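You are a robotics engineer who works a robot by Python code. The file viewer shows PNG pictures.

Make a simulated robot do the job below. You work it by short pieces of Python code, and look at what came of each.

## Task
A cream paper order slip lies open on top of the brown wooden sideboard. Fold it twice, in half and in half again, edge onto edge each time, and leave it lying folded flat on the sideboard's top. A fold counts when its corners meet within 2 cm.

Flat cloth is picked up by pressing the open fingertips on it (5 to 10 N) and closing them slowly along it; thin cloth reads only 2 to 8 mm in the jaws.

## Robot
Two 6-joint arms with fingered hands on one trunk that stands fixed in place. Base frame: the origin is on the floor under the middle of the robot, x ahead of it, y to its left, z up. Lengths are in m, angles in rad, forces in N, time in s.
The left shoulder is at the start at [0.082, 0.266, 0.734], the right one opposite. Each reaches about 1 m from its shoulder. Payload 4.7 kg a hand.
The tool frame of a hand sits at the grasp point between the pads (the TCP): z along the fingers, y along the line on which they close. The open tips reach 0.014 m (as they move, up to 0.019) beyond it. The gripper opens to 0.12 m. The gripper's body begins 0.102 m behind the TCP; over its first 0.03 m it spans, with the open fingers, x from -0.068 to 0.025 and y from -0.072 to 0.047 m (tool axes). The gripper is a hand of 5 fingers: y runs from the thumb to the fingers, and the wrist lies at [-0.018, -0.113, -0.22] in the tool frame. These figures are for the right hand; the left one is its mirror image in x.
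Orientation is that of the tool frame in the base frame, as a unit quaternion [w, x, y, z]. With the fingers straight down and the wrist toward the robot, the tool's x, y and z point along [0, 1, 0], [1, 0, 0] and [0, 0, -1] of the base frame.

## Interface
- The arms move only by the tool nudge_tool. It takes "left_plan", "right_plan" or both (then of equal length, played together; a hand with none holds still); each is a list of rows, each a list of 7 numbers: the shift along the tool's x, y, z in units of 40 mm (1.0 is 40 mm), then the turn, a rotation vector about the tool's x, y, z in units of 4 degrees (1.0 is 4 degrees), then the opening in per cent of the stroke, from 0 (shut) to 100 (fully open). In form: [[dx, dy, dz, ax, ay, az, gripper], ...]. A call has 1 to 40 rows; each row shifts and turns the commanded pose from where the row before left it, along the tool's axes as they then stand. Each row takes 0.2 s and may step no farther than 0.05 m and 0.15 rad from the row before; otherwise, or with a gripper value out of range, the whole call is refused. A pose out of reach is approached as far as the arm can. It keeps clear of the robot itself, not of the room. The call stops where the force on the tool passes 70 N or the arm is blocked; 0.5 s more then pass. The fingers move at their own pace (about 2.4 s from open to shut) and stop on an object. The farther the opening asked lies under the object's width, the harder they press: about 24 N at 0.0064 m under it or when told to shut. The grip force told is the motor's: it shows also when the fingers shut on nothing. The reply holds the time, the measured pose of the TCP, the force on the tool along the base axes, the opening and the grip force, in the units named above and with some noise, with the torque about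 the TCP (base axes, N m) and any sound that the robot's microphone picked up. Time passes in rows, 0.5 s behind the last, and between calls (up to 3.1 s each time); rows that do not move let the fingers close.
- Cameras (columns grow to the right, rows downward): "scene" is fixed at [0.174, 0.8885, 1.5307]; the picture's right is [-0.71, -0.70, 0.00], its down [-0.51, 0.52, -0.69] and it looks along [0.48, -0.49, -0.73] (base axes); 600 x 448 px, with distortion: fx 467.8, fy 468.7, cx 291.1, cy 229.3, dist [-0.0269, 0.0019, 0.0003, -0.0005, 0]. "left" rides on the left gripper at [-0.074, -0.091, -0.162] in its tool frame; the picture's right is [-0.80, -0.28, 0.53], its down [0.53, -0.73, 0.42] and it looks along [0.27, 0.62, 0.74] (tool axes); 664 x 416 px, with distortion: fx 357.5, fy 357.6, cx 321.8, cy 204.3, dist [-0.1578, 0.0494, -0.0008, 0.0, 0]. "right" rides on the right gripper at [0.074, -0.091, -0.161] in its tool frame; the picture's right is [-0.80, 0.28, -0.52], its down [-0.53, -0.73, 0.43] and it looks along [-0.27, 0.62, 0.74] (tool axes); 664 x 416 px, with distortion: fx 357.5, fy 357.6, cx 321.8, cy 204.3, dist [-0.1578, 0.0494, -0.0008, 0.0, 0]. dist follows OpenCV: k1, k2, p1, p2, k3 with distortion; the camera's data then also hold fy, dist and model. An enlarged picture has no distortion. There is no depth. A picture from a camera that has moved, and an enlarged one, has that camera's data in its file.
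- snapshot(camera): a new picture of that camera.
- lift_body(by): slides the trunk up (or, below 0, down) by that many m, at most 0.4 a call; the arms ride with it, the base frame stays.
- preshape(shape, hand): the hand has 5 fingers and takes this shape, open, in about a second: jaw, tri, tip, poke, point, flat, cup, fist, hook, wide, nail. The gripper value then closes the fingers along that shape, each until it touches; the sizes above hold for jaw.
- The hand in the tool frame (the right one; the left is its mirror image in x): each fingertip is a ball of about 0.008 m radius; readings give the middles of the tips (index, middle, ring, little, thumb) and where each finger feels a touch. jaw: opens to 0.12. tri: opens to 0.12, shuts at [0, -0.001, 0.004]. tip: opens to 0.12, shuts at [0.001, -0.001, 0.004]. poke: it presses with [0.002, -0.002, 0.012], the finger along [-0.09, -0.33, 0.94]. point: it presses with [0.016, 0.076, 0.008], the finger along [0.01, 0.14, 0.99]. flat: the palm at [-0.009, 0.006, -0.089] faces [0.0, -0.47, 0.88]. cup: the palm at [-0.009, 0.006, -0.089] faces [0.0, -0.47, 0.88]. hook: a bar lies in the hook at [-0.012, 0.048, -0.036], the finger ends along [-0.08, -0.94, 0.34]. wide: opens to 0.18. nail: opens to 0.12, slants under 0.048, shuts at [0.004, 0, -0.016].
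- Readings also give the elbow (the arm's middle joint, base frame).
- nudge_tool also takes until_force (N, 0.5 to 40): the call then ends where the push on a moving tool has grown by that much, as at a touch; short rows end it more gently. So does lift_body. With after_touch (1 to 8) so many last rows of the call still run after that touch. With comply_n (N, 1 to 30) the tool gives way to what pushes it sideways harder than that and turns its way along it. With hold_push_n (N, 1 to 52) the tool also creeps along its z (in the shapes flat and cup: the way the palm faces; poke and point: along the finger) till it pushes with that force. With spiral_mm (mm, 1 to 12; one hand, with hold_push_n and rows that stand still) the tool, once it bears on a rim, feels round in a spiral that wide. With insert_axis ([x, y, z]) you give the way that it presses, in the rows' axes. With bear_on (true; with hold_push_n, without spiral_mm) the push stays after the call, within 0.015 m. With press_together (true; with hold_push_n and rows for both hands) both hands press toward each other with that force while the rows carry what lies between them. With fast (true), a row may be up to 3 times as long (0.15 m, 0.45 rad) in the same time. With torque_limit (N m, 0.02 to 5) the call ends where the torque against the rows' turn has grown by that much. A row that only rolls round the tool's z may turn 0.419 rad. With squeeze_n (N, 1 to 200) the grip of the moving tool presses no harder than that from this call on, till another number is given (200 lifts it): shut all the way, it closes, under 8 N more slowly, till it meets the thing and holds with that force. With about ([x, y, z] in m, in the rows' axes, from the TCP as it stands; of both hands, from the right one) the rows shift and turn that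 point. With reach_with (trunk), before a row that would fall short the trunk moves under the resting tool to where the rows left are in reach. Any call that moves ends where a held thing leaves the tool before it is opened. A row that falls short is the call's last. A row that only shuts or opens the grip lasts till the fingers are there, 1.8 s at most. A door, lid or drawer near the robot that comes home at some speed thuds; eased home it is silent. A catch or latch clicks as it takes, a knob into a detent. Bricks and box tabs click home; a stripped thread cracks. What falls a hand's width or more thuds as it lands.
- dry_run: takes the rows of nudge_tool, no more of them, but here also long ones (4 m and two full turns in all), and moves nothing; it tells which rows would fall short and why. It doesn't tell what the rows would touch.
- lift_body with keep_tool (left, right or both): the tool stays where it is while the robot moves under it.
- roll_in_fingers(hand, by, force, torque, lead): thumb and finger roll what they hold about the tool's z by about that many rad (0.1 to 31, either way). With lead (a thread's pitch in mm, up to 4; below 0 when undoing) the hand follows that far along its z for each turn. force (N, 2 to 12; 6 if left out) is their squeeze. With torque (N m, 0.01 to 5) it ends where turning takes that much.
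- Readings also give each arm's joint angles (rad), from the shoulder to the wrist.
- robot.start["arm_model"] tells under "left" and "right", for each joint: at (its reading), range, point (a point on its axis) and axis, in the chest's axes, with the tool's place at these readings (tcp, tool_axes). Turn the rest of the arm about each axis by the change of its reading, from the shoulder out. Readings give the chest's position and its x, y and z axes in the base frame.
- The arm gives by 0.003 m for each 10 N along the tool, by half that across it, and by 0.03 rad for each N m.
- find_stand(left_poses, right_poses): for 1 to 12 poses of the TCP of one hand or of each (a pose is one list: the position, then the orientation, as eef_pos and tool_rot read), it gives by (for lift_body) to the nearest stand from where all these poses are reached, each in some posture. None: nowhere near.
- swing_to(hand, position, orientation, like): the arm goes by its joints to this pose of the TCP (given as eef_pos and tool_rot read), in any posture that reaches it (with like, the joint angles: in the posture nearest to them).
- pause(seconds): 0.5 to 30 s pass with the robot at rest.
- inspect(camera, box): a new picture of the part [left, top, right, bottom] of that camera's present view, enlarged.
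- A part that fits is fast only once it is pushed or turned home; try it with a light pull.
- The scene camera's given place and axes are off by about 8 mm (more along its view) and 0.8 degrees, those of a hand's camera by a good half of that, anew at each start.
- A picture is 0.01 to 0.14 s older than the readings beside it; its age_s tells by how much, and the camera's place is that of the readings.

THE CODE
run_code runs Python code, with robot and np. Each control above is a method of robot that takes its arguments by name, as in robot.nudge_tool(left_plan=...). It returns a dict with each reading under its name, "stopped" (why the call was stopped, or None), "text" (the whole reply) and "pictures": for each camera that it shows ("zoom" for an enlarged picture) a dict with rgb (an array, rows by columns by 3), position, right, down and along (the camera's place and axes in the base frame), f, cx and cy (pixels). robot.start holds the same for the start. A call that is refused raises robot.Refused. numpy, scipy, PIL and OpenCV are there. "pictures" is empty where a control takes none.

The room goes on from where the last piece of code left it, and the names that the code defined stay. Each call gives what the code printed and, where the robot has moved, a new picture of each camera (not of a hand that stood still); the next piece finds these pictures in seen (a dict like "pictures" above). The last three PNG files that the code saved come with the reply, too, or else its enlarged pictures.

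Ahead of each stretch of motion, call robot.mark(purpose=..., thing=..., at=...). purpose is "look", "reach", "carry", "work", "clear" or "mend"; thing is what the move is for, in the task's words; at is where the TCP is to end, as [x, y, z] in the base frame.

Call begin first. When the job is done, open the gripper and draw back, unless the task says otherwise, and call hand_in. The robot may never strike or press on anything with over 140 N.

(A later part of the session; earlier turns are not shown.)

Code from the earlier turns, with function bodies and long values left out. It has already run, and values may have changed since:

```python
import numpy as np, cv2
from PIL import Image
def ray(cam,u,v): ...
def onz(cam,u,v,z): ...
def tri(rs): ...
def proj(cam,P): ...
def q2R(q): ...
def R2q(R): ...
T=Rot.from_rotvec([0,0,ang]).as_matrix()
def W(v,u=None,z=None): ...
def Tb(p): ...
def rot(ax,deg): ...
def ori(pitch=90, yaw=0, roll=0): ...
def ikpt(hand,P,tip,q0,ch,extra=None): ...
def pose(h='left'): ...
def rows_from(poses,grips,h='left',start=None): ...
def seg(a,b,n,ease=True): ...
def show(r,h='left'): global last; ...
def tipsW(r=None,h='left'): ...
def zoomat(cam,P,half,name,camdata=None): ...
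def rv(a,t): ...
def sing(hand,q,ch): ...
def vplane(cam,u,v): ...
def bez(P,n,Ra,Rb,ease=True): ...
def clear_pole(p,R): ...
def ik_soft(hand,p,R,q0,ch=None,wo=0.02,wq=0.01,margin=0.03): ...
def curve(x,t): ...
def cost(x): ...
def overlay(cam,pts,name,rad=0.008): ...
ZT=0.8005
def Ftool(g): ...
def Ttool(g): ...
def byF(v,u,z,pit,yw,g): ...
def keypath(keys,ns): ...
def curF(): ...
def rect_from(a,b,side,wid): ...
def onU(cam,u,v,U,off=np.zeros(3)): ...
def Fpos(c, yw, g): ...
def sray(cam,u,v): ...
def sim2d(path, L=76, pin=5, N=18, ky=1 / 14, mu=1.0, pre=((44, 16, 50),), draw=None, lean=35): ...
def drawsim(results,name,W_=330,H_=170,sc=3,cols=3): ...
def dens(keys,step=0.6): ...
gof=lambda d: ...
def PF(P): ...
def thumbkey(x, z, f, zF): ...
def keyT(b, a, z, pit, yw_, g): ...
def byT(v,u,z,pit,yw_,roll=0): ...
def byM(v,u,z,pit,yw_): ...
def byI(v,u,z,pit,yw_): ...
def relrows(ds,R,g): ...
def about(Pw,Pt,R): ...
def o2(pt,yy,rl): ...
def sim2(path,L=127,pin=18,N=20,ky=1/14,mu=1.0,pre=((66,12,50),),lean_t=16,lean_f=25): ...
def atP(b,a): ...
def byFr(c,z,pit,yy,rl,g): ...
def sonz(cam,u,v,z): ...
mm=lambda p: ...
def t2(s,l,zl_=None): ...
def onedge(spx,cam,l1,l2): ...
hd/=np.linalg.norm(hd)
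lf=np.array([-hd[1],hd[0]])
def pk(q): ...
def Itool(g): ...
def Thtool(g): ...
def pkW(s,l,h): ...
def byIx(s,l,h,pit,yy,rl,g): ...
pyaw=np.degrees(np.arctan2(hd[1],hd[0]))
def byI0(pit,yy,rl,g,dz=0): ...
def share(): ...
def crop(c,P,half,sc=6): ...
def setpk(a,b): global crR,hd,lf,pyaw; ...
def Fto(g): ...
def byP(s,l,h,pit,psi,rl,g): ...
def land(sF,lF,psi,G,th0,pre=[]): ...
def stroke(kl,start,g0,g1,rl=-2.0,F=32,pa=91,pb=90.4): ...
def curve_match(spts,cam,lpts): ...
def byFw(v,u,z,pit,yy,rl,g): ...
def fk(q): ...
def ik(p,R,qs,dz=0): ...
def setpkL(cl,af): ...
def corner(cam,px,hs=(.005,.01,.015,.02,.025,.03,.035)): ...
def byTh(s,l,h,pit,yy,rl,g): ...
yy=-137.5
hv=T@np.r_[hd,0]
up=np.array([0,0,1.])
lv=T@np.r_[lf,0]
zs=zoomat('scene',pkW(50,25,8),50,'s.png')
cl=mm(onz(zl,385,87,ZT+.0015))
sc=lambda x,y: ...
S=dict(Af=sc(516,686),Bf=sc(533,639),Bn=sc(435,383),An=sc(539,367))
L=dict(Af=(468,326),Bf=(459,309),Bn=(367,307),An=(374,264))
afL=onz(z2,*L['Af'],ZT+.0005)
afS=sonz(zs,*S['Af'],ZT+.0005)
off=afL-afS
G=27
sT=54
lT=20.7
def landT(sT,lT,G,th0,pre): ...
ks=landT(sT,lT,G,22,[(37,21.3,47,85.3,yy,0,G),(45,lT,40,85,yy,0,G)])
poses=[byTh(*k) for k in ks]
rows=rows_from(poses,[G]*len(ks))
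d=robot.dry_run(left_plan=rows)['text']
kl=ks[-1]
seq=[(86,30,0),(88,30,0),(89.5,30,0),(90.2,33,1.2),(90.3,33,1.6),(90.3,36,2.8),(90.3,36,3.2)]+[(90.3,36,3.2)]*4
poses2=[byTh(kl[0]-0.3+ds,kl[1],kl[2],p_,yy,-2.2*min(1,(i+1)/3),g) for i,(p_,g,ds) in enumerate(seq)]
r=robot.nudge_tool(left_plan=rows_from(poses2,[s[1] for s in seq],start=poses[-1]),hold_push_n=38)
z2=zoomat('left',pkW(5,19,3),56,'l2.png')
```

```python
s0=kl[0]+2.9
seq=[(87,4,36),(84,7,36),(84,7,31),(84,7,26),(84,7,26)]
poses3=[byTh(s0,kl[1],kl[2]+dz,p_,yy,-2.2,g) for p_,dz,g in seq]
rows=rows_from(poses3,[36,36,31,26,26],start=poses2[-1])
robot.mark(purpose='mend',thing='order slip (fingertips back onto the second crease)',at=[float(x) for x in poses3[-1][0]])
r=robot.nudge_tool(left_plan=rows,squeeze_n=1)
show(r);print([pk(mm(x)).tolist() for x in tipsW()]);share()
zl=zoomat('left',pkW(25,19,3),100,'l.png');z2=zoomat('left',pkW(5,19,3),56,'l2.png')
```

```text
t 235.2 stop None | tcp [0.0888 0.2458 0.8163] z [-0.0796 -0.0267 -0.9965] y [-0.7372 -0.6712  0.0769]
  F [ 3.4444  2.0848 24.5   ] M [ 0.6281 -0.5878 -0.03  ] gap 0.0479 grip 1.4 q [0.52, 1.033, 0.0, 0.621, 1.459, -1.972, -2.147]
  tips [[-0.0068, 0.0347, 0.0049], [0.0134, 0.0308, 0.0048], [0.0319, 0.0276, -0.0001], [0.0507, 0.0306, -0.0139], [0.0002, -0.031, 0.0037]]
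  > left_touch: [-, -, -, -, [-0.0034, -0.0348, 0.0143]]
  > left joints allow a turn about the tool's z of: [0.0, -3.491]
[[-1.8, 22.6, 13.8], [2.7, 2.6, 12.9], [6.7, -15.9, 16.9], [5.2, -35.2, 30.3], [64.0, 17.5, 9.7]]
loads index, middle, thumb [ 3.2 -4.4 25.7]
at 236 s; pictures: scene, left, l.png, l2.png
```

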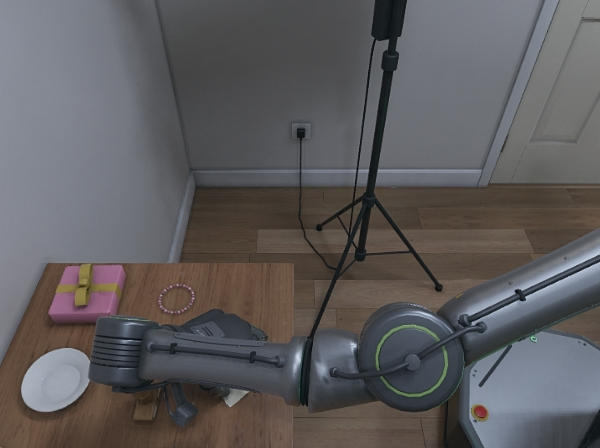

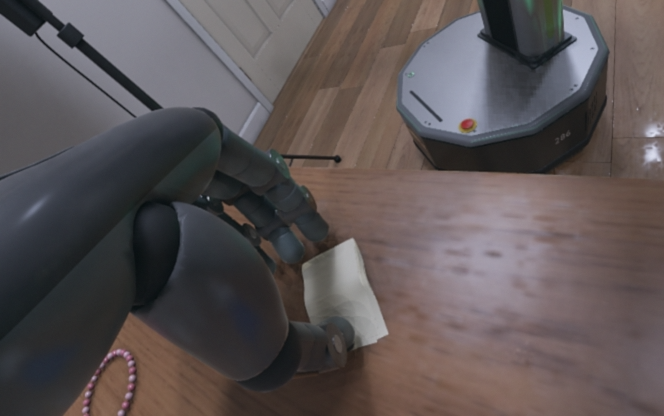

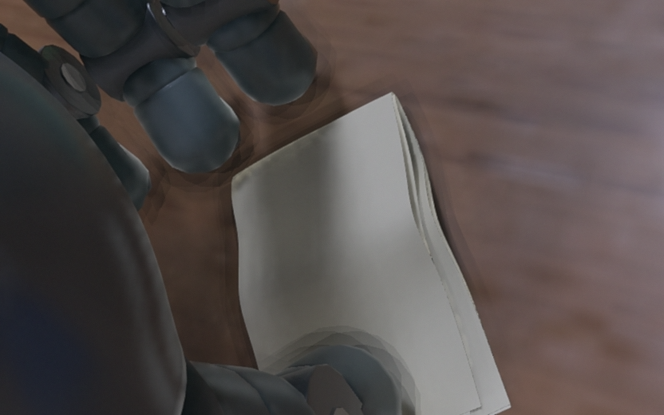

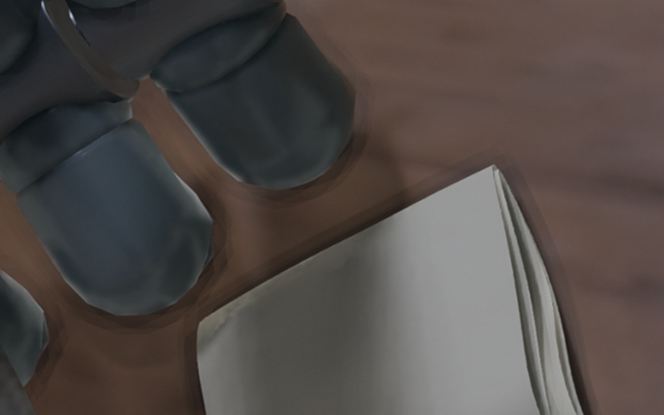

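```python
p0,R0=poses3[-1]
seq=[(-4,0,3,84,43),(-14,0,4,84,43),(-25,0,4,84,43),(-30,0,6,84,43),(-30,0,14,84,43),(-31,0,26,84,43),(-34,1,42,84.5,36),(-38,2,51,85,28),(-39,2,53,85,24),(-39,2,53,85,24)]
poses4=[(p0+(hv*a+lv*b+up*c)/1000,o2(pt,yy,-1)) for a,b,c,pt,g in seq]
robot.mark(purpose='mend',thing='order slip (draw it back within reach and lift off)',at=[float(x) for x in poses4[-1][0]])
r=robot.nudge_tool(left_plan=rows_from(poses4,[s[-1] for s in seq],start=poses3[-1]),squeeze_n=10)
show(r);print([pk(mm(x)).tolist() for x in tipsW()])
zl=zoomat('left',pkW(15,19,8),100,'l.png');zs=zoomat('scene',pkW(30,25,8),50,'s.png')
```

```text
t 238.5 stop None | tcp [0.0552 0.2215 0.8573] z [-0.077  -0.0469 -0.9959] y [-0.7315 -0.6761  0.0884]
  F [0.6343 0.2184 0.3   ] M [ 0.0001 -0.0141  0.02  ] gap 0.0281 grip 0.1 q [0.342, 1.108, 0.0, 1.028, 1.726, -1.913, -1.848]
  tips [[-0.0071, 0.0206, 0.0056], [0.0135, 0.024, 0.0035], [0.0321, 0.0234, -0.0004], [0.0515, 0.0265, -0.0138], [-0.0006, -0.0211, 0.0024]]
  > left joints allow a turn about the tool's z of: [0.0, -3.142]
[[-29.2, 26.7, 53.2], [-31.7, 5.9, 55.2], [-30.2, -12.7, 58.7], [-31.4, -32.4, 72.0], [12.8, 21.6, 52.6]]
at 238 s; pictures: scene, left, l.png, s.png
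```

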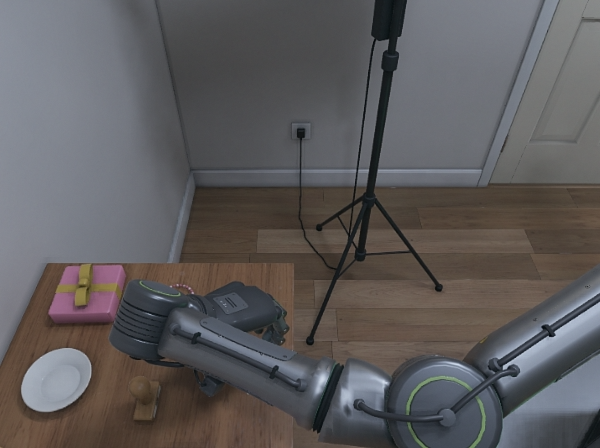

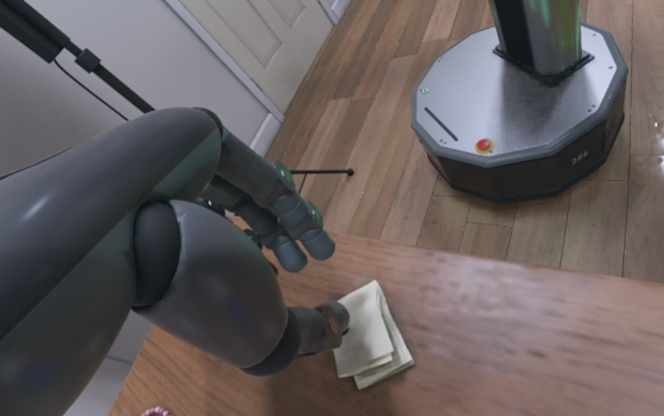

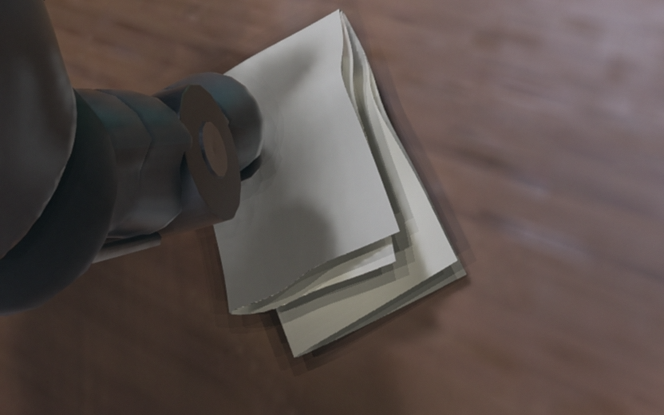

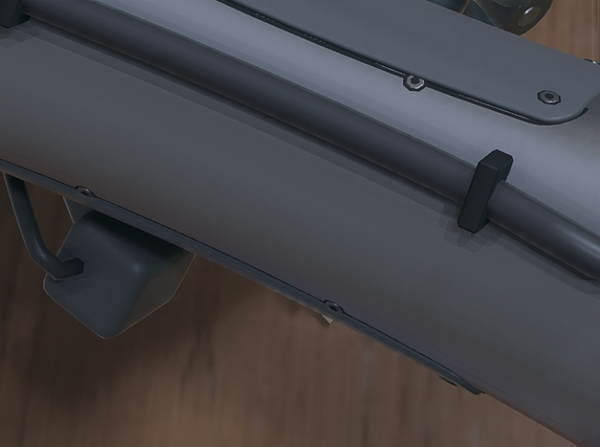

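```python
cl=mm(onz(zl,341,10,ZT+.0015));af=mm(onz(zl,466,274,ZT+.0005));print(cl,af)
setpkL(cl,af);print(pyaw,pk(af))
print('botR',corner(zl,(293,357),(0.001,0.003)))
print('An',corner(zl,(399,232)));print('topR',corner(zl,(230,312)))
print([pk(mm(x)).tolist() for x in tipsW()])
```

```text
[ 34.4 221.4   1.5] [ 76.6 264.8   0.5]
45.803159251810634 [60.5 37.7  0.5]
botR [[59.3, -0.9, 1.0], [59.9, -0.1, 3.0]]
An [[49.7, 30.2, 5.0], [51.5, 31.7, 10.0], [53.3, 33.1, 15.0], [55.0, 34.6, 20.0], [56.8, 35.9, 25.0], [58.6, 37.4, 30.0], [60.4, 38.8, 35.0]]
topR [[47.4, -9.2, 5.0], [49.2, -6.8, 10.0], [51.1, -4.4, 15.0], [53.0, -2.0, 20.0], [54.8, 0.3, 25.0], [56.6, 2.8, 30.0], [58.5, 5.1, 35.0]]
[[-6.0, 31.3, 53.2], [-10.3, 10.8, 55.2], [-10.5, -7.9, 58.7], [-13.4, -27.4, 72.0], [35.4, 22.4, 52.6]]
at 238 s; pictures: none, as the robot has not moved
```

```python
G=27;sT=55.3;lT=20.5;yy=-134.2
ks=landT(sT,lT,G,22,[(39.5,21.8,48.5,85,-136.2,0,G),(46,lT,40,84.7,yy,0,G)])
poses=[byTh(*k) for k in ks]
robot.mark(purpose='work',thing='order slip (hold it with the thumb and crease the second fold with the fingertips)',at=[float(x) for x in poses[-1][0]])
r=robot.nudge_tool(left_plan=rows_from(poses,[G]*len(ks)))
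show(r);print([pk(mm(x)).tolist() for x in tipsW()]);share()
zl=zoomat('left',pkW(25,19,3),100,'l.png');z2=zoomat('left',pkW(5,19,3),56,'l2.png')
```

```text
t 240.8 stop None | tcp [0.0675 0.2304 0.8173] z [-0.0643 -0.0657 -0.9958] y [-0.6957 -0.7124  0.0919]
  F [0.2786 0.427  7.9   ] M [ 0.164  -0.1327 -0.01  ] gap 0.0332 grip 0.0 q [0.356, 1.066, 0.0, 0.89, 1.663, -1.868, -1.951]
  tips [[-0.0071, 0.0243, 0.005], [0.0135, 0.024, 0.0035], [0.0319, 0.0263, 0.0001], [0.0506, 0.0274, -0.0144], [0.0015, -0.0248, 0.0022]]
  > left_touch: [-, -, -, -, [-0.0042, -0.0284, 0.0132]]
  > left joints allow a turn about the tool's z of: [0.175, -3.316]
[[4.9, 27.4, 14.1], [5.4, 6.8, 15.5], [3.3, -11.6, 19.1], [3.5, -30.3, 33.7], [54.0, 18.7, 12.3]]
loads index, middle, thumb [ 1.3 -1.6  8.1]
at 241 s; pictures: scene, left, l.png, l2.png
```

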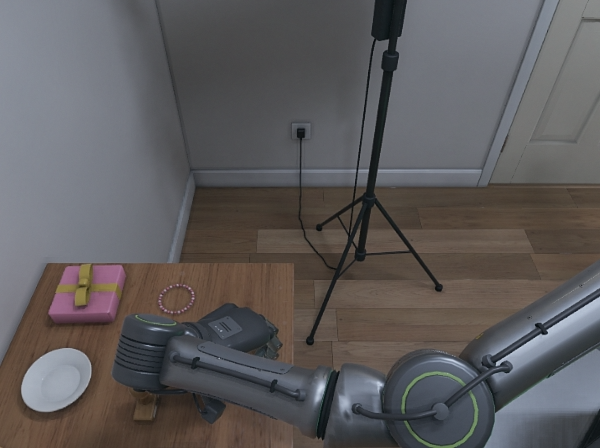

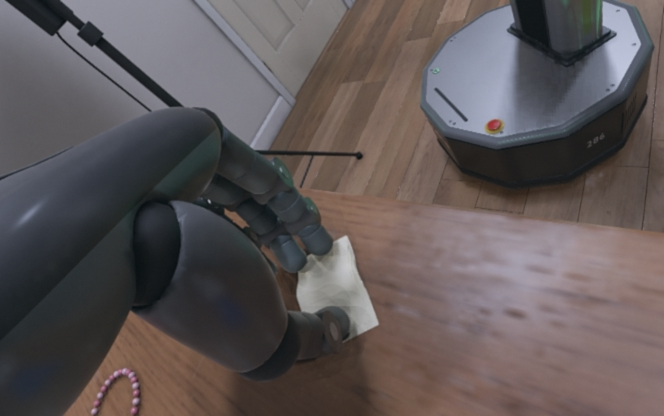

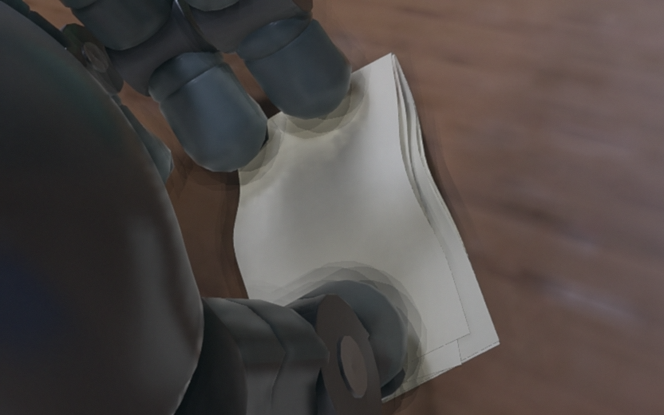

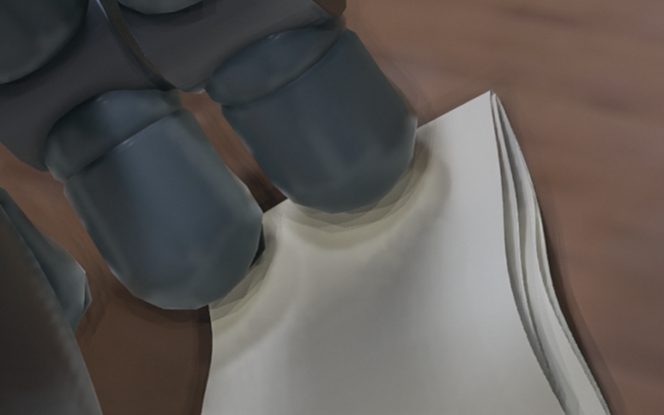

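```python
kl=ks[-1]
seq=[86,88,89.7,90.5]+[90.5]*7
poses2=[byTh(kl[0]-0.3,kl[1],kl[2],p_,yy,-3.0*min(1,(i+1)/3),G) for i,p_ in enumerate(seq)]
r=robot.nudge_tool(left_plan=rows_from(poses2,[G]*len(seq),start=poses[-1]),hold_push_n=38,squeeze_n=1)
show(r);print([pk(mm(x)).tolist() for x in tipsW()]);share()
zl=zoomat('left',pkW(25,19,3),100,'l.png');z2=zoomat('left',pkW(5,19,3),56,'l2.png')
```

```text
t 243.2 stop None | tcp [0.0646 0.2278 0.8131] z [-0.0243  0.0408 -0.9989] y [-0.7045 -0.7096 -0.0119]
  F [-0.9311  1.1929 38.4   ] M [ 0.0994 -0.0414 -0.04  ] gap 0.0349 grip 1.2 q [0.36, 1.047, 0.0, 0.967, 1.555, -1.861, -1.878]
  tips [[-0.0069, 0.0224, 0.0043], [0.0127, 0.0226, 0.0031], [0.0315, 0.0195, 0.0], [0.0507, 0.0233, -0.0147], [0.0007, -0.0273, 0.0032]]
  > left_mean force: [-1.15, 0.7, 37.28]
  > right_mean force: [0.13, 0.06, 0.0]
  > left joints allow a turn about the tool's z of: [0.175, -3.142]
[[3.4, 27.9, 8.4], [3.0, 8.2, 8.7], [5.8, -10.8, 10.9], [1.7, -30.6, 24.7], [53.0, 19.8, 9.7]]
loads index, middle, thumb [13.9  5.2 19.3]
at 243 s; pictures: scene, right, left, l.png, l2.png
```

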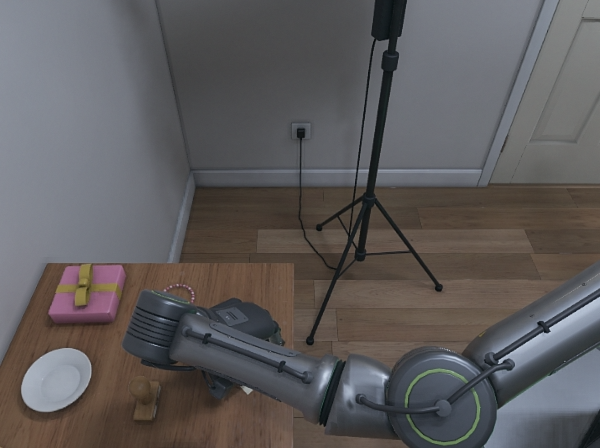

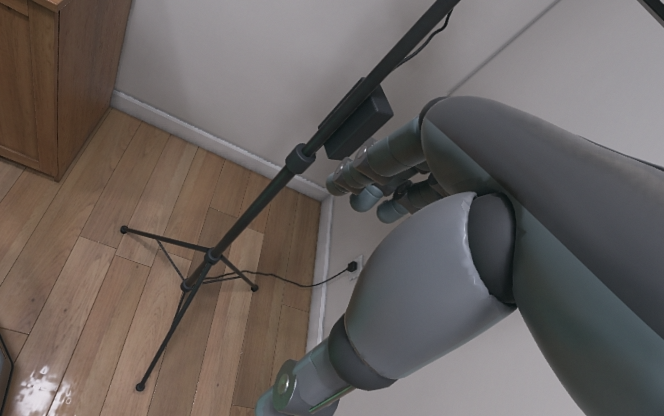

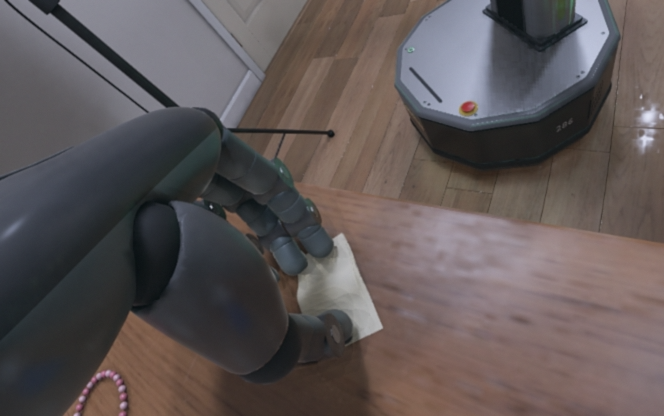

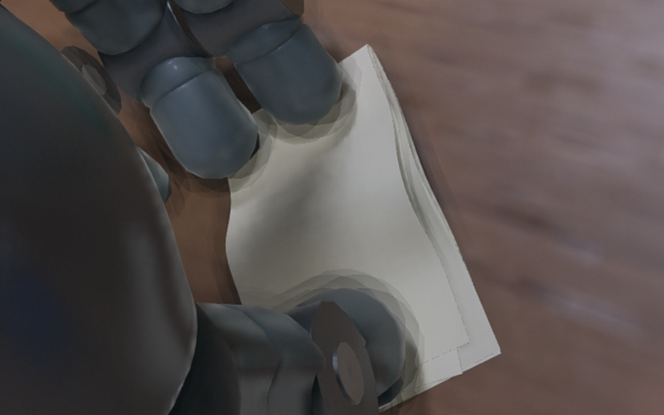

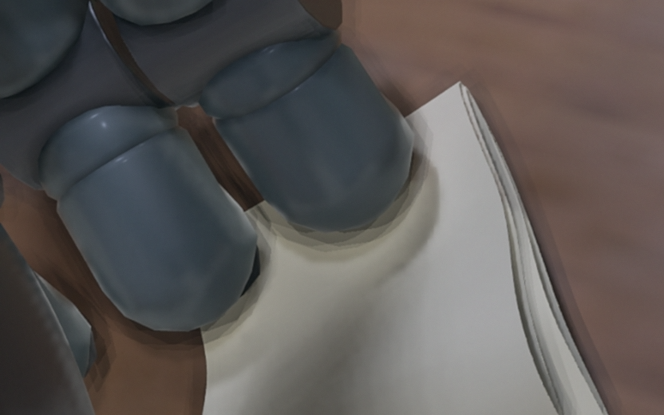

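```python
seq=[30,30,30,33,33,33,36,36,39]
gp=[29,30,31,32,33,34.5,36,37.5,39]
poses3=[byTh(kl[0]-0.3,kl[1],kl[2],90.5,yy,-3.0,g) for g in gp]
r=robot.nudge_tool(left_plan=rows_from(poses3,seq,start=poses2[-1]),hold_push_n=38)
show(r);print([pk(mm(x)).tolist() for x in tipsW()]);share()
zl=zoomat('left',pkW(25,19,3),100,'l.png');z2=zoomat('left',pkW(5,19,3),56,'l2.png')
```

```text
t 246.2 stop None | tcp [0.0588 0.2202 0.8124] z [-0.0327  0.0323 -0.9989] y [-0.7043 -0.7099  0.0001]
  F [-2.4755  0.0462 35.6   ] M [-0.1578  0.2247 -0.01  ] gap 0.0618 grip 0.4 q [0.346, 1.045, 0.0, 0.995, 1.576, -1.855, -1.854]
  tips [[-0.007, 0.0424, 0.004], [0.0134, 0.0367, 0.0028], [0.0333, 0.03, 0.0], [0.0512, 0.032, -0.0139], [-0.0009, -0.0402, 0.0041]]
  > left_touch: [[-0.0104, 0.0461, 0.0137], -, -, -, [-0.0033, -0.045, 0.0143]]
  > left joints allow a turn about the tool's z of: [0.175, -3.142]
[[-26.2, 26.9, 8.2], [-20.7, 6.4, 8.5], [-14.2, -13.7, 10.4], [-16.3, -32.2, 23.4], [56.4, 20.0, 7.8]]
loads index, middle, thumb [14.1  6.8 14.8]
at 246 s; pictures: scene, left, l.png, l2.png
```

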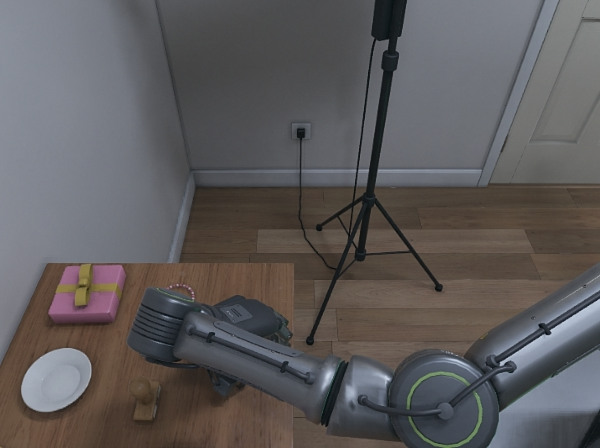

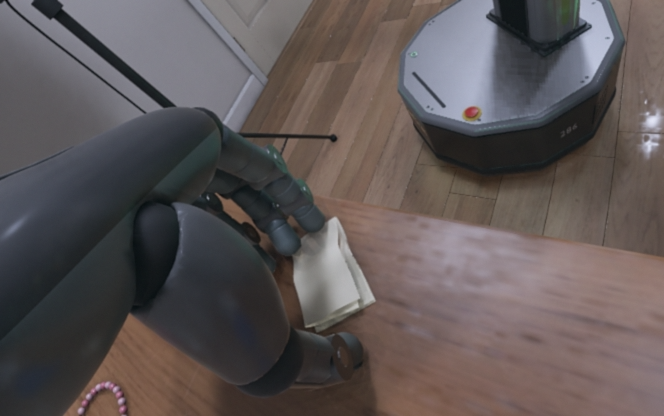

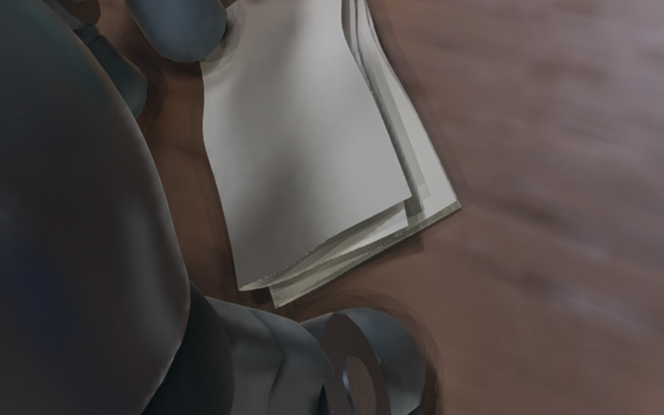

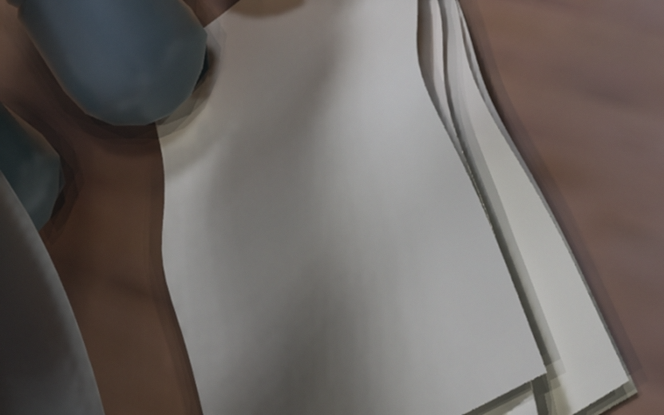

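```python
z3=zoomat('left',pkW(5,19,3),100,'l.png');z2=zoomat('left',pkW(-15,22,3),56,'l2.png')
af=mm(onz(zl,461,207,ZT+.0005));br=mm(onz(zl,277,307,ZT+.001));print(af,br,np.linalg.norm(af-br))
l_=(af-br)[:2]/np.linalg.norm((af-br)[:2]);h_=np.array([l_[1],-l_[0]]);a=af[:2]-37.7*l_-60.5*h_;setpk(a,a+h_);print(pyaw,a,a+37.7*l_)
print('An',corner(zl,(412,196)));print('topR',corner(zl,(238,289)))
print([pk(mm(x)).tolist() for x in tipsW()])
```

```text
[ 58.  249.1   0.5] [ 85.6 222.9   1. ] 38.05850759028787
46.49063183526236 [ 43.6897 179.2662] [ 16.3474 205.2217]
An [[56.5, 31.7, 5.0], [58.6, 33.2, 10.0], [60.8, 34.6, 15.0], [63.0, 36.1, 20.0], [65.2, 37.5, 25.0], [67.4, 39.0, 30.0], [69.6, 40.5, 35.0]]
topR [[55.9, -4.8, 5.0], [58.0, -2.3, 10.0], [60.2, 0.2, 15.0], [62.4, 2.8, 20.0], [64.6, 5.3, 25.0], [66.8, 7.8, 30.0], [69.1, 10.4, 35.0]]
[[-2.1, 25.3, 8.2], [3.1, 4.7, 8.5], [9.3, -15.4, 10.4], [7.0, -33.9, 23.4], [80.3, 17.4, 7.8]]
at 246 s; pictures: l.png, l2.png
```

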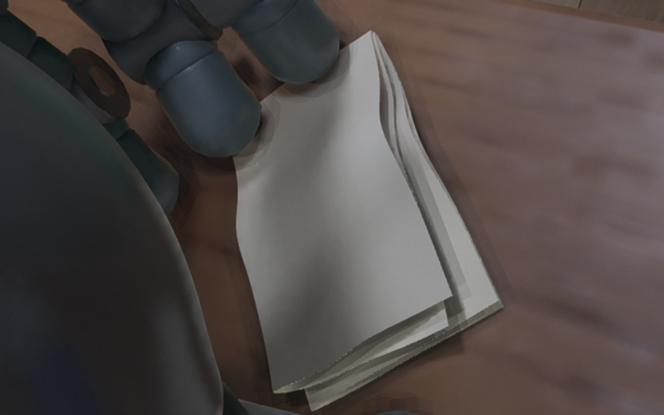

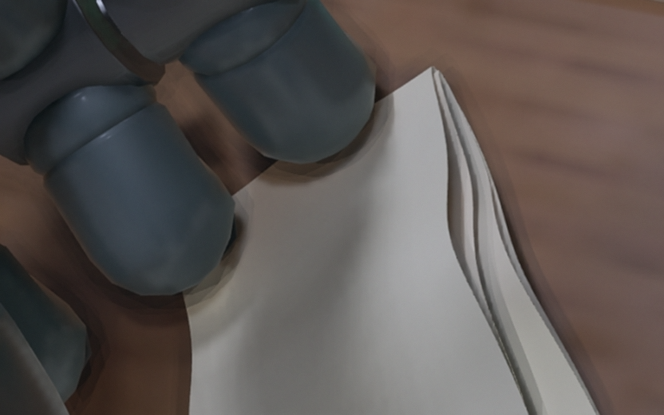

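```python
p,R=pose();g=50
Fw=tipsW()[:2].mean(0);Ft_=R.T@(Fw-p)
hv=T@np.r_[hd,0];lv=T@np.r_[lf,0]
Rc=poses3[-1][1]
def byFF(a,b,c,pt,rl):
    R_=o2(pt,yy,rl);return (Fw+(hv*a+lv*b+up*c)/1000-R_@Ft_,R_)
st=byFF(0,0,-10.5,90.5,-3)
seq=[(0,0,-8,92.5,-3.5),(1,0,-5,94,-4),(7,0,-4.5,94,-4),(16,0,-4.5,94,-4),(24,0,-4.5,94,-4),(27,0,-4,94,-4),(27,0,-1,94,-4),(27,0,6,94,-4),(26,0,22,93,-3),(24,0,40,91,-2),(22,0,52,89,-1),(22,0,55,88,0)]
poses4=[byFF(*k) for k in seq]
robot.mark(purpose='work',thing='order slip (slide it back from the edge and lift off the crease)',at=[float(x) for x in poses4[-1][0]])
r=robot.nudge_tool(left_plan=rows_from(poses4,[50]*len(seq),start=st),squeeze_n=1)
show(r);print([pk(mm(x)).tolist() for x in tipsW()])
zl=zoomat('left',pkW(57,19,8),90,'l.png');zs=zoomat('scene',pkW(75,25,8),50,'s.png')
```

```text
t 249.1 stop None | tcp [0.0749 0.2411 0.8581] z [-0.028  -0.0286 -0.9992] y [-0.6981 -0.7149  0.04  ]
  F [-0.0658 -0.4957  0.    ] M [0.0493 0.0217 0.    ] gap 0.0598 grip 0.1 q [0.347, 1.134, 0.0, 0.983, 1.695, -1.878, -1.874]
  tips [[-0.0081, 0.0379, 0.0042], [0.0137, 0.039, 0.0045], [0.0329, 0.0391, -0.0005], [0.0519, 0.0413, -0.014], [0.0, -0.0407, 0.004]]
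  > left joints allow a turn about the tool's z of: [0.175, -3.142]
[[28.4, 28.6, 54.9], [27.0, 6.7, 54.7], [26.9, -12.4, 59.7], [24.9, -31.4, 73.2], [106.8, 19.4, 52.0]]
at 249 s; pictures: scene, right, left, l.png, s.png
```

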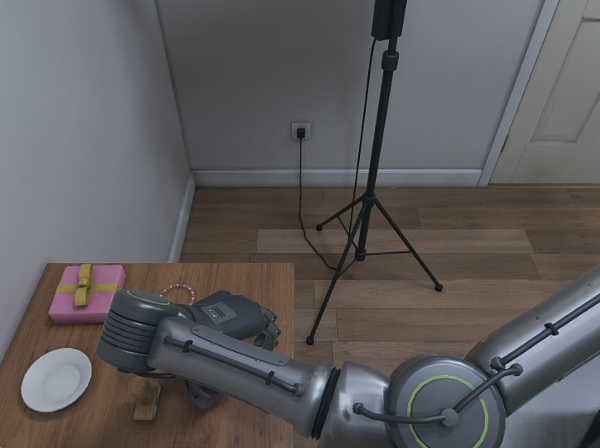

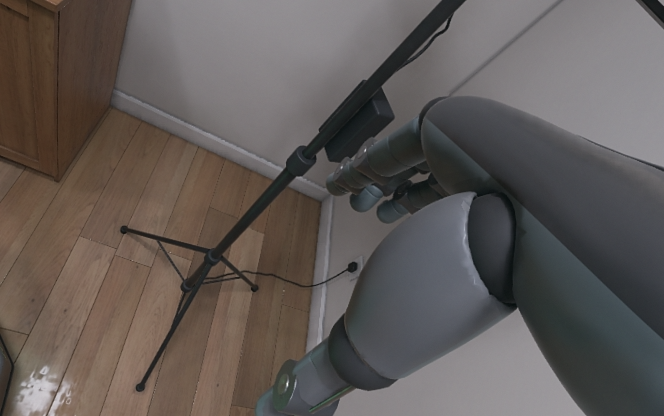

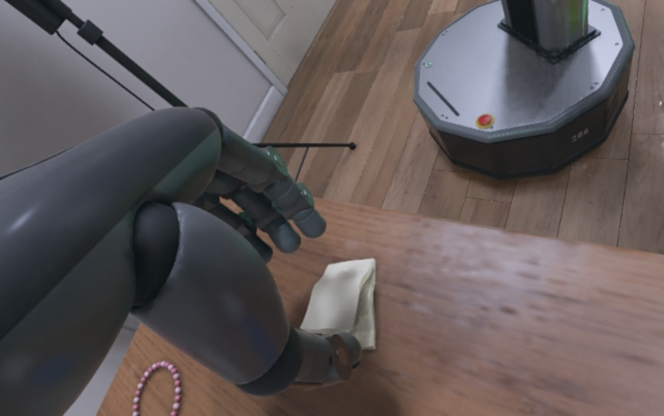

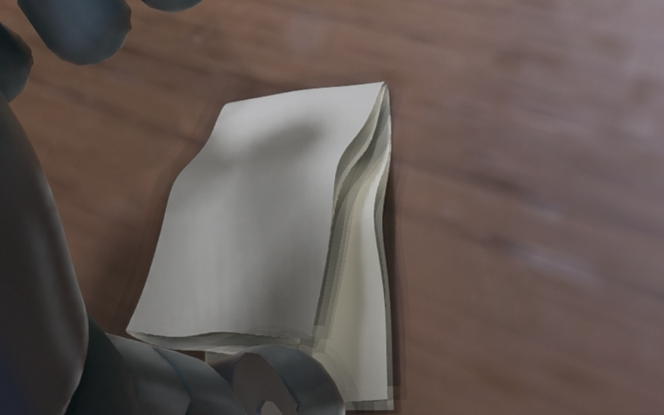

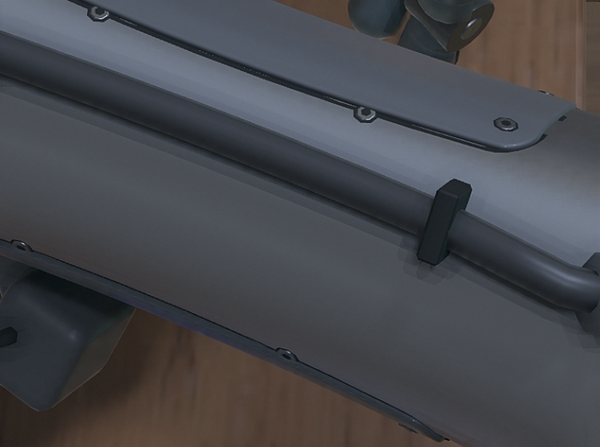

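```python
z2=zoomat('left',pkW(80,5,12),70,'l.png')
cl=mm(onz(zl,385,82,ZT+.0015));af=mm(onz(zl,393,410,ZT+.0005));print(cl,af)
setpkL(cl,af);print(pyaw,pk(af),'crR',corner(zl,(226,104),(0.001,0.003)))
print('An',corner(zl,(314,340)));print('topR',corner(zl,(127,331)))
print([pk(mm(x)).tolist() for x in tipsW()],pk(mm(np.array(zl['position']))))
def edge_profile(cam,pts,lat):
    out=[]
    for px in pts:
        o,d=ray(cam,*px);a=pk(mm(o));b=pk(mm(o+d*0.3));t=(lat-a[1])/(b[1]-a[1]);out.append(np.round(a+(b-a)*t,1).tolist())
    return out
print('top L edge',edge_profile(zl,[(383,82),(372,108),(352,138),(339,160),(334,185),(330,235),(322,290),(314,340)],37.5))
print('top R edge',edge_profile(zl,[(226,104),(215,128),(200,152),(176,178),(168,205),(155,255),(140,300),(127,331)],0))
print('bot L edge',edge_profile(zl,[(390,100),(391,150),(385,200),(383,235),(389,300),(393,410)],37.7))
```

```text
[ 42.4 231.9   1.5] [ 98.8 257.    0.5]
23.99075991612307 [61.7 37.7  0.5] crR [[-1.4, -0.3, 1.0], [-0.5, 0.9, 3.0]]
An [[49.9, 24.1, 5.0], [50.9, 26.7, 10.0], [52.0, 29.4, 15.0], [53.1, 32.1, 20.0], [54.2, 34.8, 25.0], [55.3, 37.4, 30.0], [56.3, 40.1, 35.0]]
topR [[46.0, -18.9, 5.0], [47.1, -15.2, 10.0], [48.3, -11.6, 15.0], [49.5, -7.8, 20.0], [50.6, -4.2, 25.0], [51.9, -0.5, 30.0], [52.9, 3.2, 35.0]]
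[[-5.0, 26.3, 54.9], [2.2, 5.7, 54.7], [9.4, -12.1, 59.7], [14.8, -30.4, 73.2], [71.1, 47.9, 52.0]] [ 95.6 137.2 217.2]
top L edge [[0.1, 37.5, 1.9], [7.4, 37.5, 7.2], [16.4, 37.5, 16.1], [22.3, 37.5, 21.4], [27.6, 37.5, 23.4], [36.8, 37.5, 24.8], [46.7, 37.5, 27.5], [55.3, 37.5, 30.1]]
top R edge [[-1.2, 0.0, 1.6], [5.7, 0.0, 5.4], [12.5, 0.0, 10.6], [20.3, 0.0, 18.6], [26.3, 0.0, 20.7], [36.9, 0.0, 23.9], [45.9, 0.0, 27.6], [52.0, 0.0, 30.8]]
bot L edge [[3.0, 37.7, -0.9], [13.4, 37.7, -0.8], [24.4, 37.7, 2.5], [31.4, 37.7, 3.5], [42.9, 37.7, 1.6], [61.7, 37.7, 0.5]]
at 249 s; pictures: l.png
```

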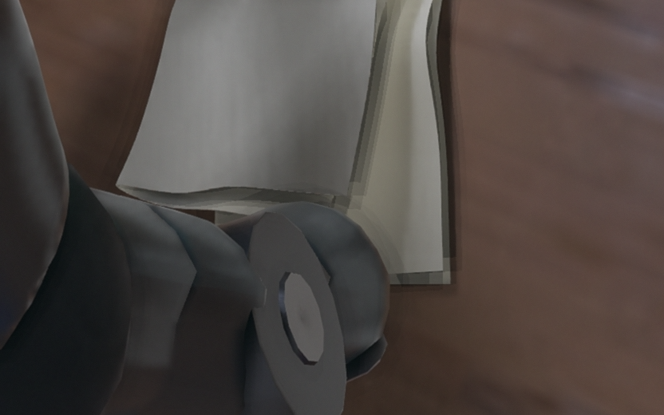

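```python
zl_a=zoomat('left',pkW(30,19,12),80,'l0.png')
r=robot.pause(seconds=10);show(r)
zl=zoomat('left',pkW(30,19,12),80,'l.png')
```

```text
t 259.1 stop None | tcp [0.0747 0.241  0.8578] z [-0.028  -0.0286 -0.9992] y [-0.6981 -0.7149  0.04  ]
  F [-0.9185 -0.0798 -0.3   ] M [-0.0069 -0.0213  0.    ] gap 0.0598 grip 0.0 q [0.347, 1.134, 0.0, 0.981, 1.695, -1.878, -1.876]
  tips [[-0.0081, 0.0379, 0.0042], [0.0137, 0.039, 0.0045], [0.0329, 0.0391, -0.0005], [0.0519, 0.0413, -0.014], [0.0, -0.0407, 0.004]]
  > left_mean force: [-0.02, -0.01, -0.03]
  > right_mean force: [-0.02, 0.14, 0.0]
at 259 s; pictures: scene, l0.png, l.png
```

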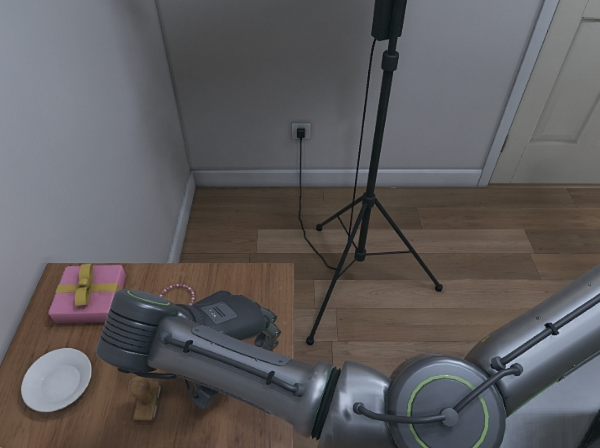

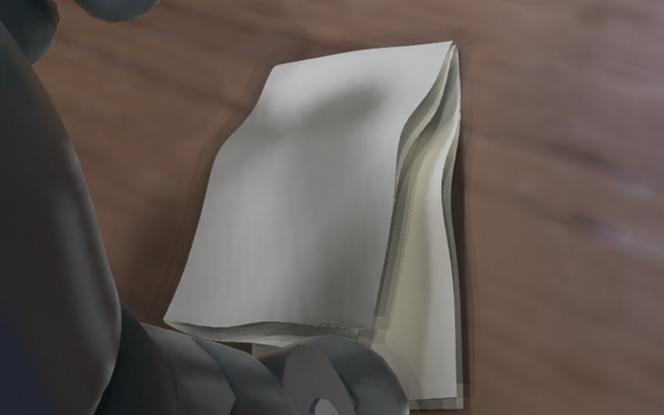

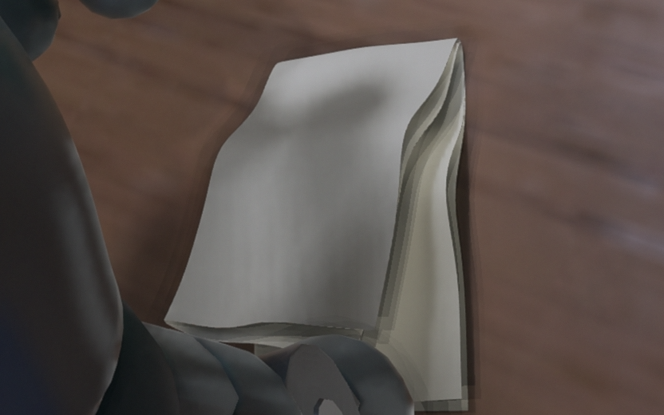

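```python
G=17
p,R=pose();tcp=pkW(22,22,60)
yA=-126.0;yB=pyaw-3
rows=rows_from([((p+tcp)/2,o2(89,-131,0)),(tcp,o2(90,yA,0))],[40,30])
w=np.array([0.75,1,1,1,1,1,0.85,0.5]);w=w/w.sum()*(yA-yB);print(w)
rows+=[[0,0,0,0,0,float(x/4),G] for x in w]
robot.mark(purpose='reach',thing='order slip (fingers over its far end, thumb over the second crease)',at=[float(x) for x in tcp])
r=robot.nudge_tool(left_plan=rows,squeeze_n=10)
show(r);print([pk(mm(x)).tolist() for x in tipsW()])
zl=zoomat('left',pkW(30,15,10),90,'l.png');zs=zoomat('scene',pkW(30,19,8),50,'s.png')
```

```text
[-15.5272 -20.7029 -20.7029 -20.7029 -20.7029 -20.7029 -17.5975 -10.3515]
t 262.4 stop None | tcp [0.0697 0.2252 0.862 ] z [ 0.0044  0.0005 -1.    ] y [0.9315 0.3637 0.0043]
  F [ 0.1386  0.2842 -0.1   ] M [-0.014  -0.0143  0.02  ] gap 0.0196 grip 0.1 q [-0.003, 1.134, 0.0, 1.946, 0.511, -1.639, 1.417]
  tips [[-0.0063, 0.0189, 0.0049], [0.0127, 0.0184, 0.0042], [0.0326, 0.0202, 0.0005], [0.0513, 0.0224, -0.0146], [-0.0005, -0.0205, 0.0043]]
  > left joints allow a turn about the tool's z of: [2.967, -0.349]
[[40.8, 13.3, 56.7], [41.2, 32.3, 57.4], [43.8, 52.1, 61.1], [46.9, 70.7, 76.1], [1.7, 20.9, 57.1]]
at 262 s; pictures: scene, left, l.png, s.png
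```

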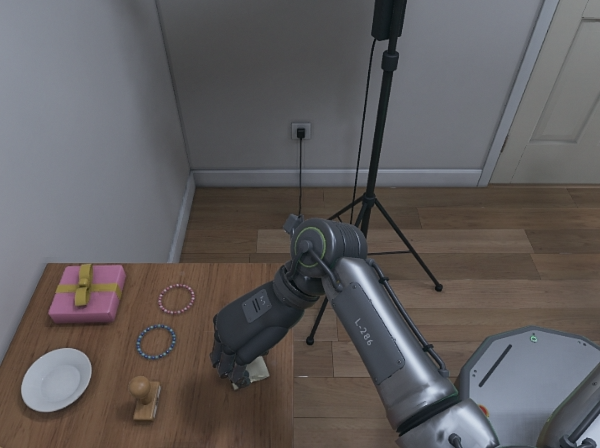

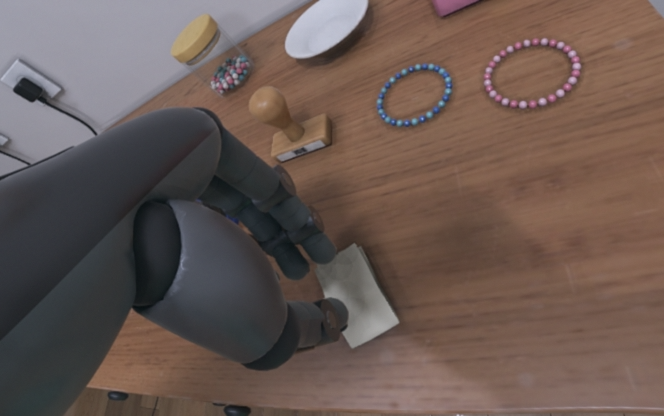

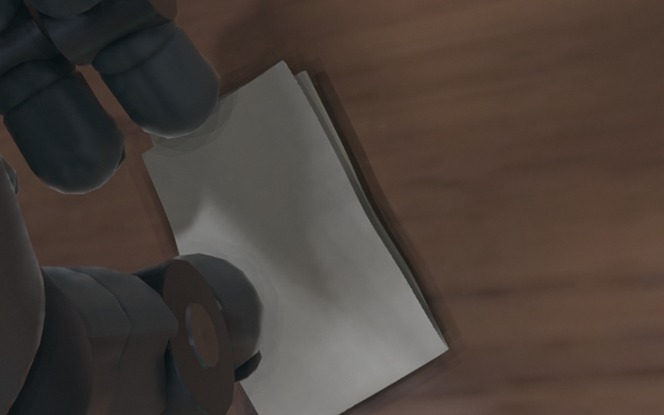

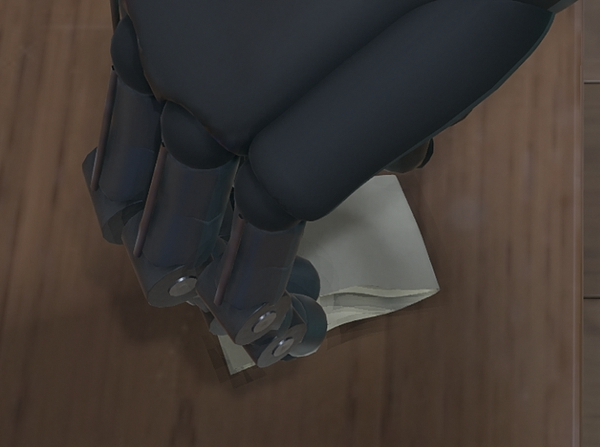

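```python
a,e=t2((395,176),(448,349));b=mm(onz(zl,306,71,ZT+.002));print(a,e,b,pk(a),pk(b))
print('scene crL',pk(mm(sonz(zs,440,290,ZT+.0015))),'Af',pk(mm(sonz(zs,230,375,ZT+.0005))))
a2=mm(onz(zl,448,349,ZT+.002));setpk(a2,b);print(pyaw,np.linalg.norm(a2-b))
print('topR',corner(zl,(284,61)));print('An',corner(zl,(142,154)))
print([pk(mm(x)).tolist() for x in tipsW()])
im=Image.fromarray(zs['rgb']).crop((200,160,460,390)).resize((1040,920),Image.LANCZOS);im.save('a.png')
```

```text
[ 53.9 204.4   1.6] [1.6 1.6] [109.6 230.9   2. ] [-0.7  7.9  1.6] [61.   9.5  2. ]
scene crL [ 1.7 44.5  1.5] Af [63.4 43.9  0.5]
24.78147019535424 63.22191075885004
topR [[66.4, 2.5, 5.0], [63.2, 1.1, 10.0], [60.0, -0.1, 15.0], [56.8, -1.5, 20.0], [53.6, -2.8, 25.0], [50.4, -4.1, 30.0], [47.2, -5.4, 35.0]]
An [[67.1, 39.9, 5.0], [63.9, 37.8, 10.0], [60.7, 35.6, 15.0], [57.4, 33.5, 20.0], [54.2, 31.4, 25.0], [51.0, 29.1, 30.0], [47.8, 26.9, 35.0]]
[[43.1, 4.1, 56.7], [43.7, 23.1, 57.4], [46.7, 42.9, 61.1], [49.9, 61.4, 76.1], [4.1, 12.3, 57.1]]
at 262 s; pictures: a.png
```

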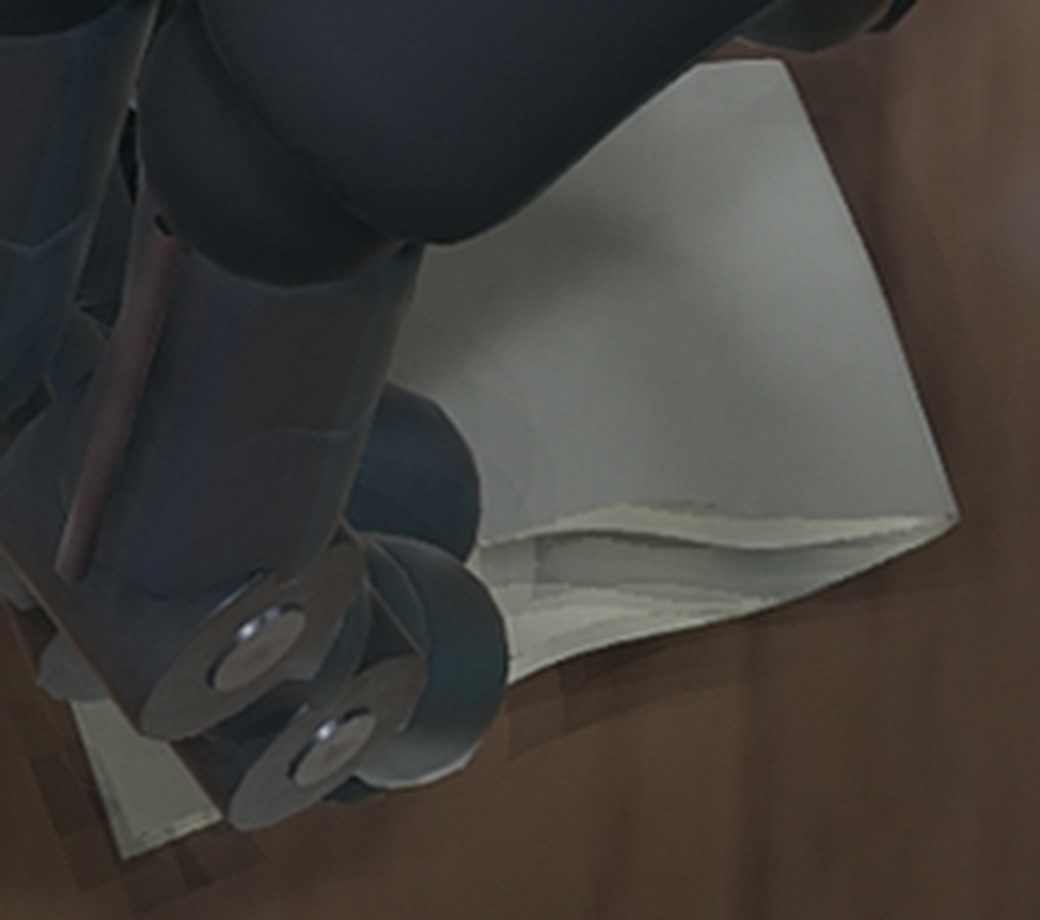

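```python
G=17;psi=-3.5
ks=land(51,13.6,psi,G,24,pre=[(43.5,13.6,48,93,psi,0,G),(44.5,13.6,39,96.5,psi,-0.5,G)])
ks=[k[:3]+(99.5,)+k[4:] if i>2 else k for i,k in enumerate(ks)]
poses=[byP(*k) for k in ks]
robot.mark(purpose='work',thing='order slip (pin it and stroke the second fold with the thumb)',at=[float(x) for x in poses[-1][0]])
r=robot.nudge_tool(left_plan=rows_from(poses,[G]*len(ks)))
show(r);print([pk(mm(x)).tolist() for x in tipsW()]);share()
zs=zoomat('scene',pkW(30,19,3),50,'s.png');zl=zoomat('left',pkW(28,19,3),100,'l.png')
```

```text
t 264.8 stop None | tcp [0.0785 0.2313 0.8167] z [-0.1459 -0.0718 -0.9867] y [ 0.9223  0.3508 -0.1619]
  F [0.3416 1.2055 6.6   ] M [-0.0062 -0.092   0.01  ] gap 0.0204 grip 0.1 q [0.01, 1.107, 0.0, 1.765, 0.651, -1.525, 1.311]
  tips [[-0.0066, 0.017, 0.0041], [0.0127, 0.0184, 0.0042], [0.0326, 0.0202, 0.0005], [0.0513, 0.0224, -0.0146], [-0.0005, -0.0205, 0.0043]]
  > left joints allow a turn about the tool's z of: [2.618, -0.524]
[[50.7, 5.7, 9.5], [53.4, 24.8, 8.9], [57.1, 44.6, 11.9], [63.0, 63.1, 26.2], [14.2, 14.3, 15.3]]
loads index, middle, thumb [ 6.4 -0.7  0.8]
at 265 s; pictures: scene, left, s.png, l.png
```

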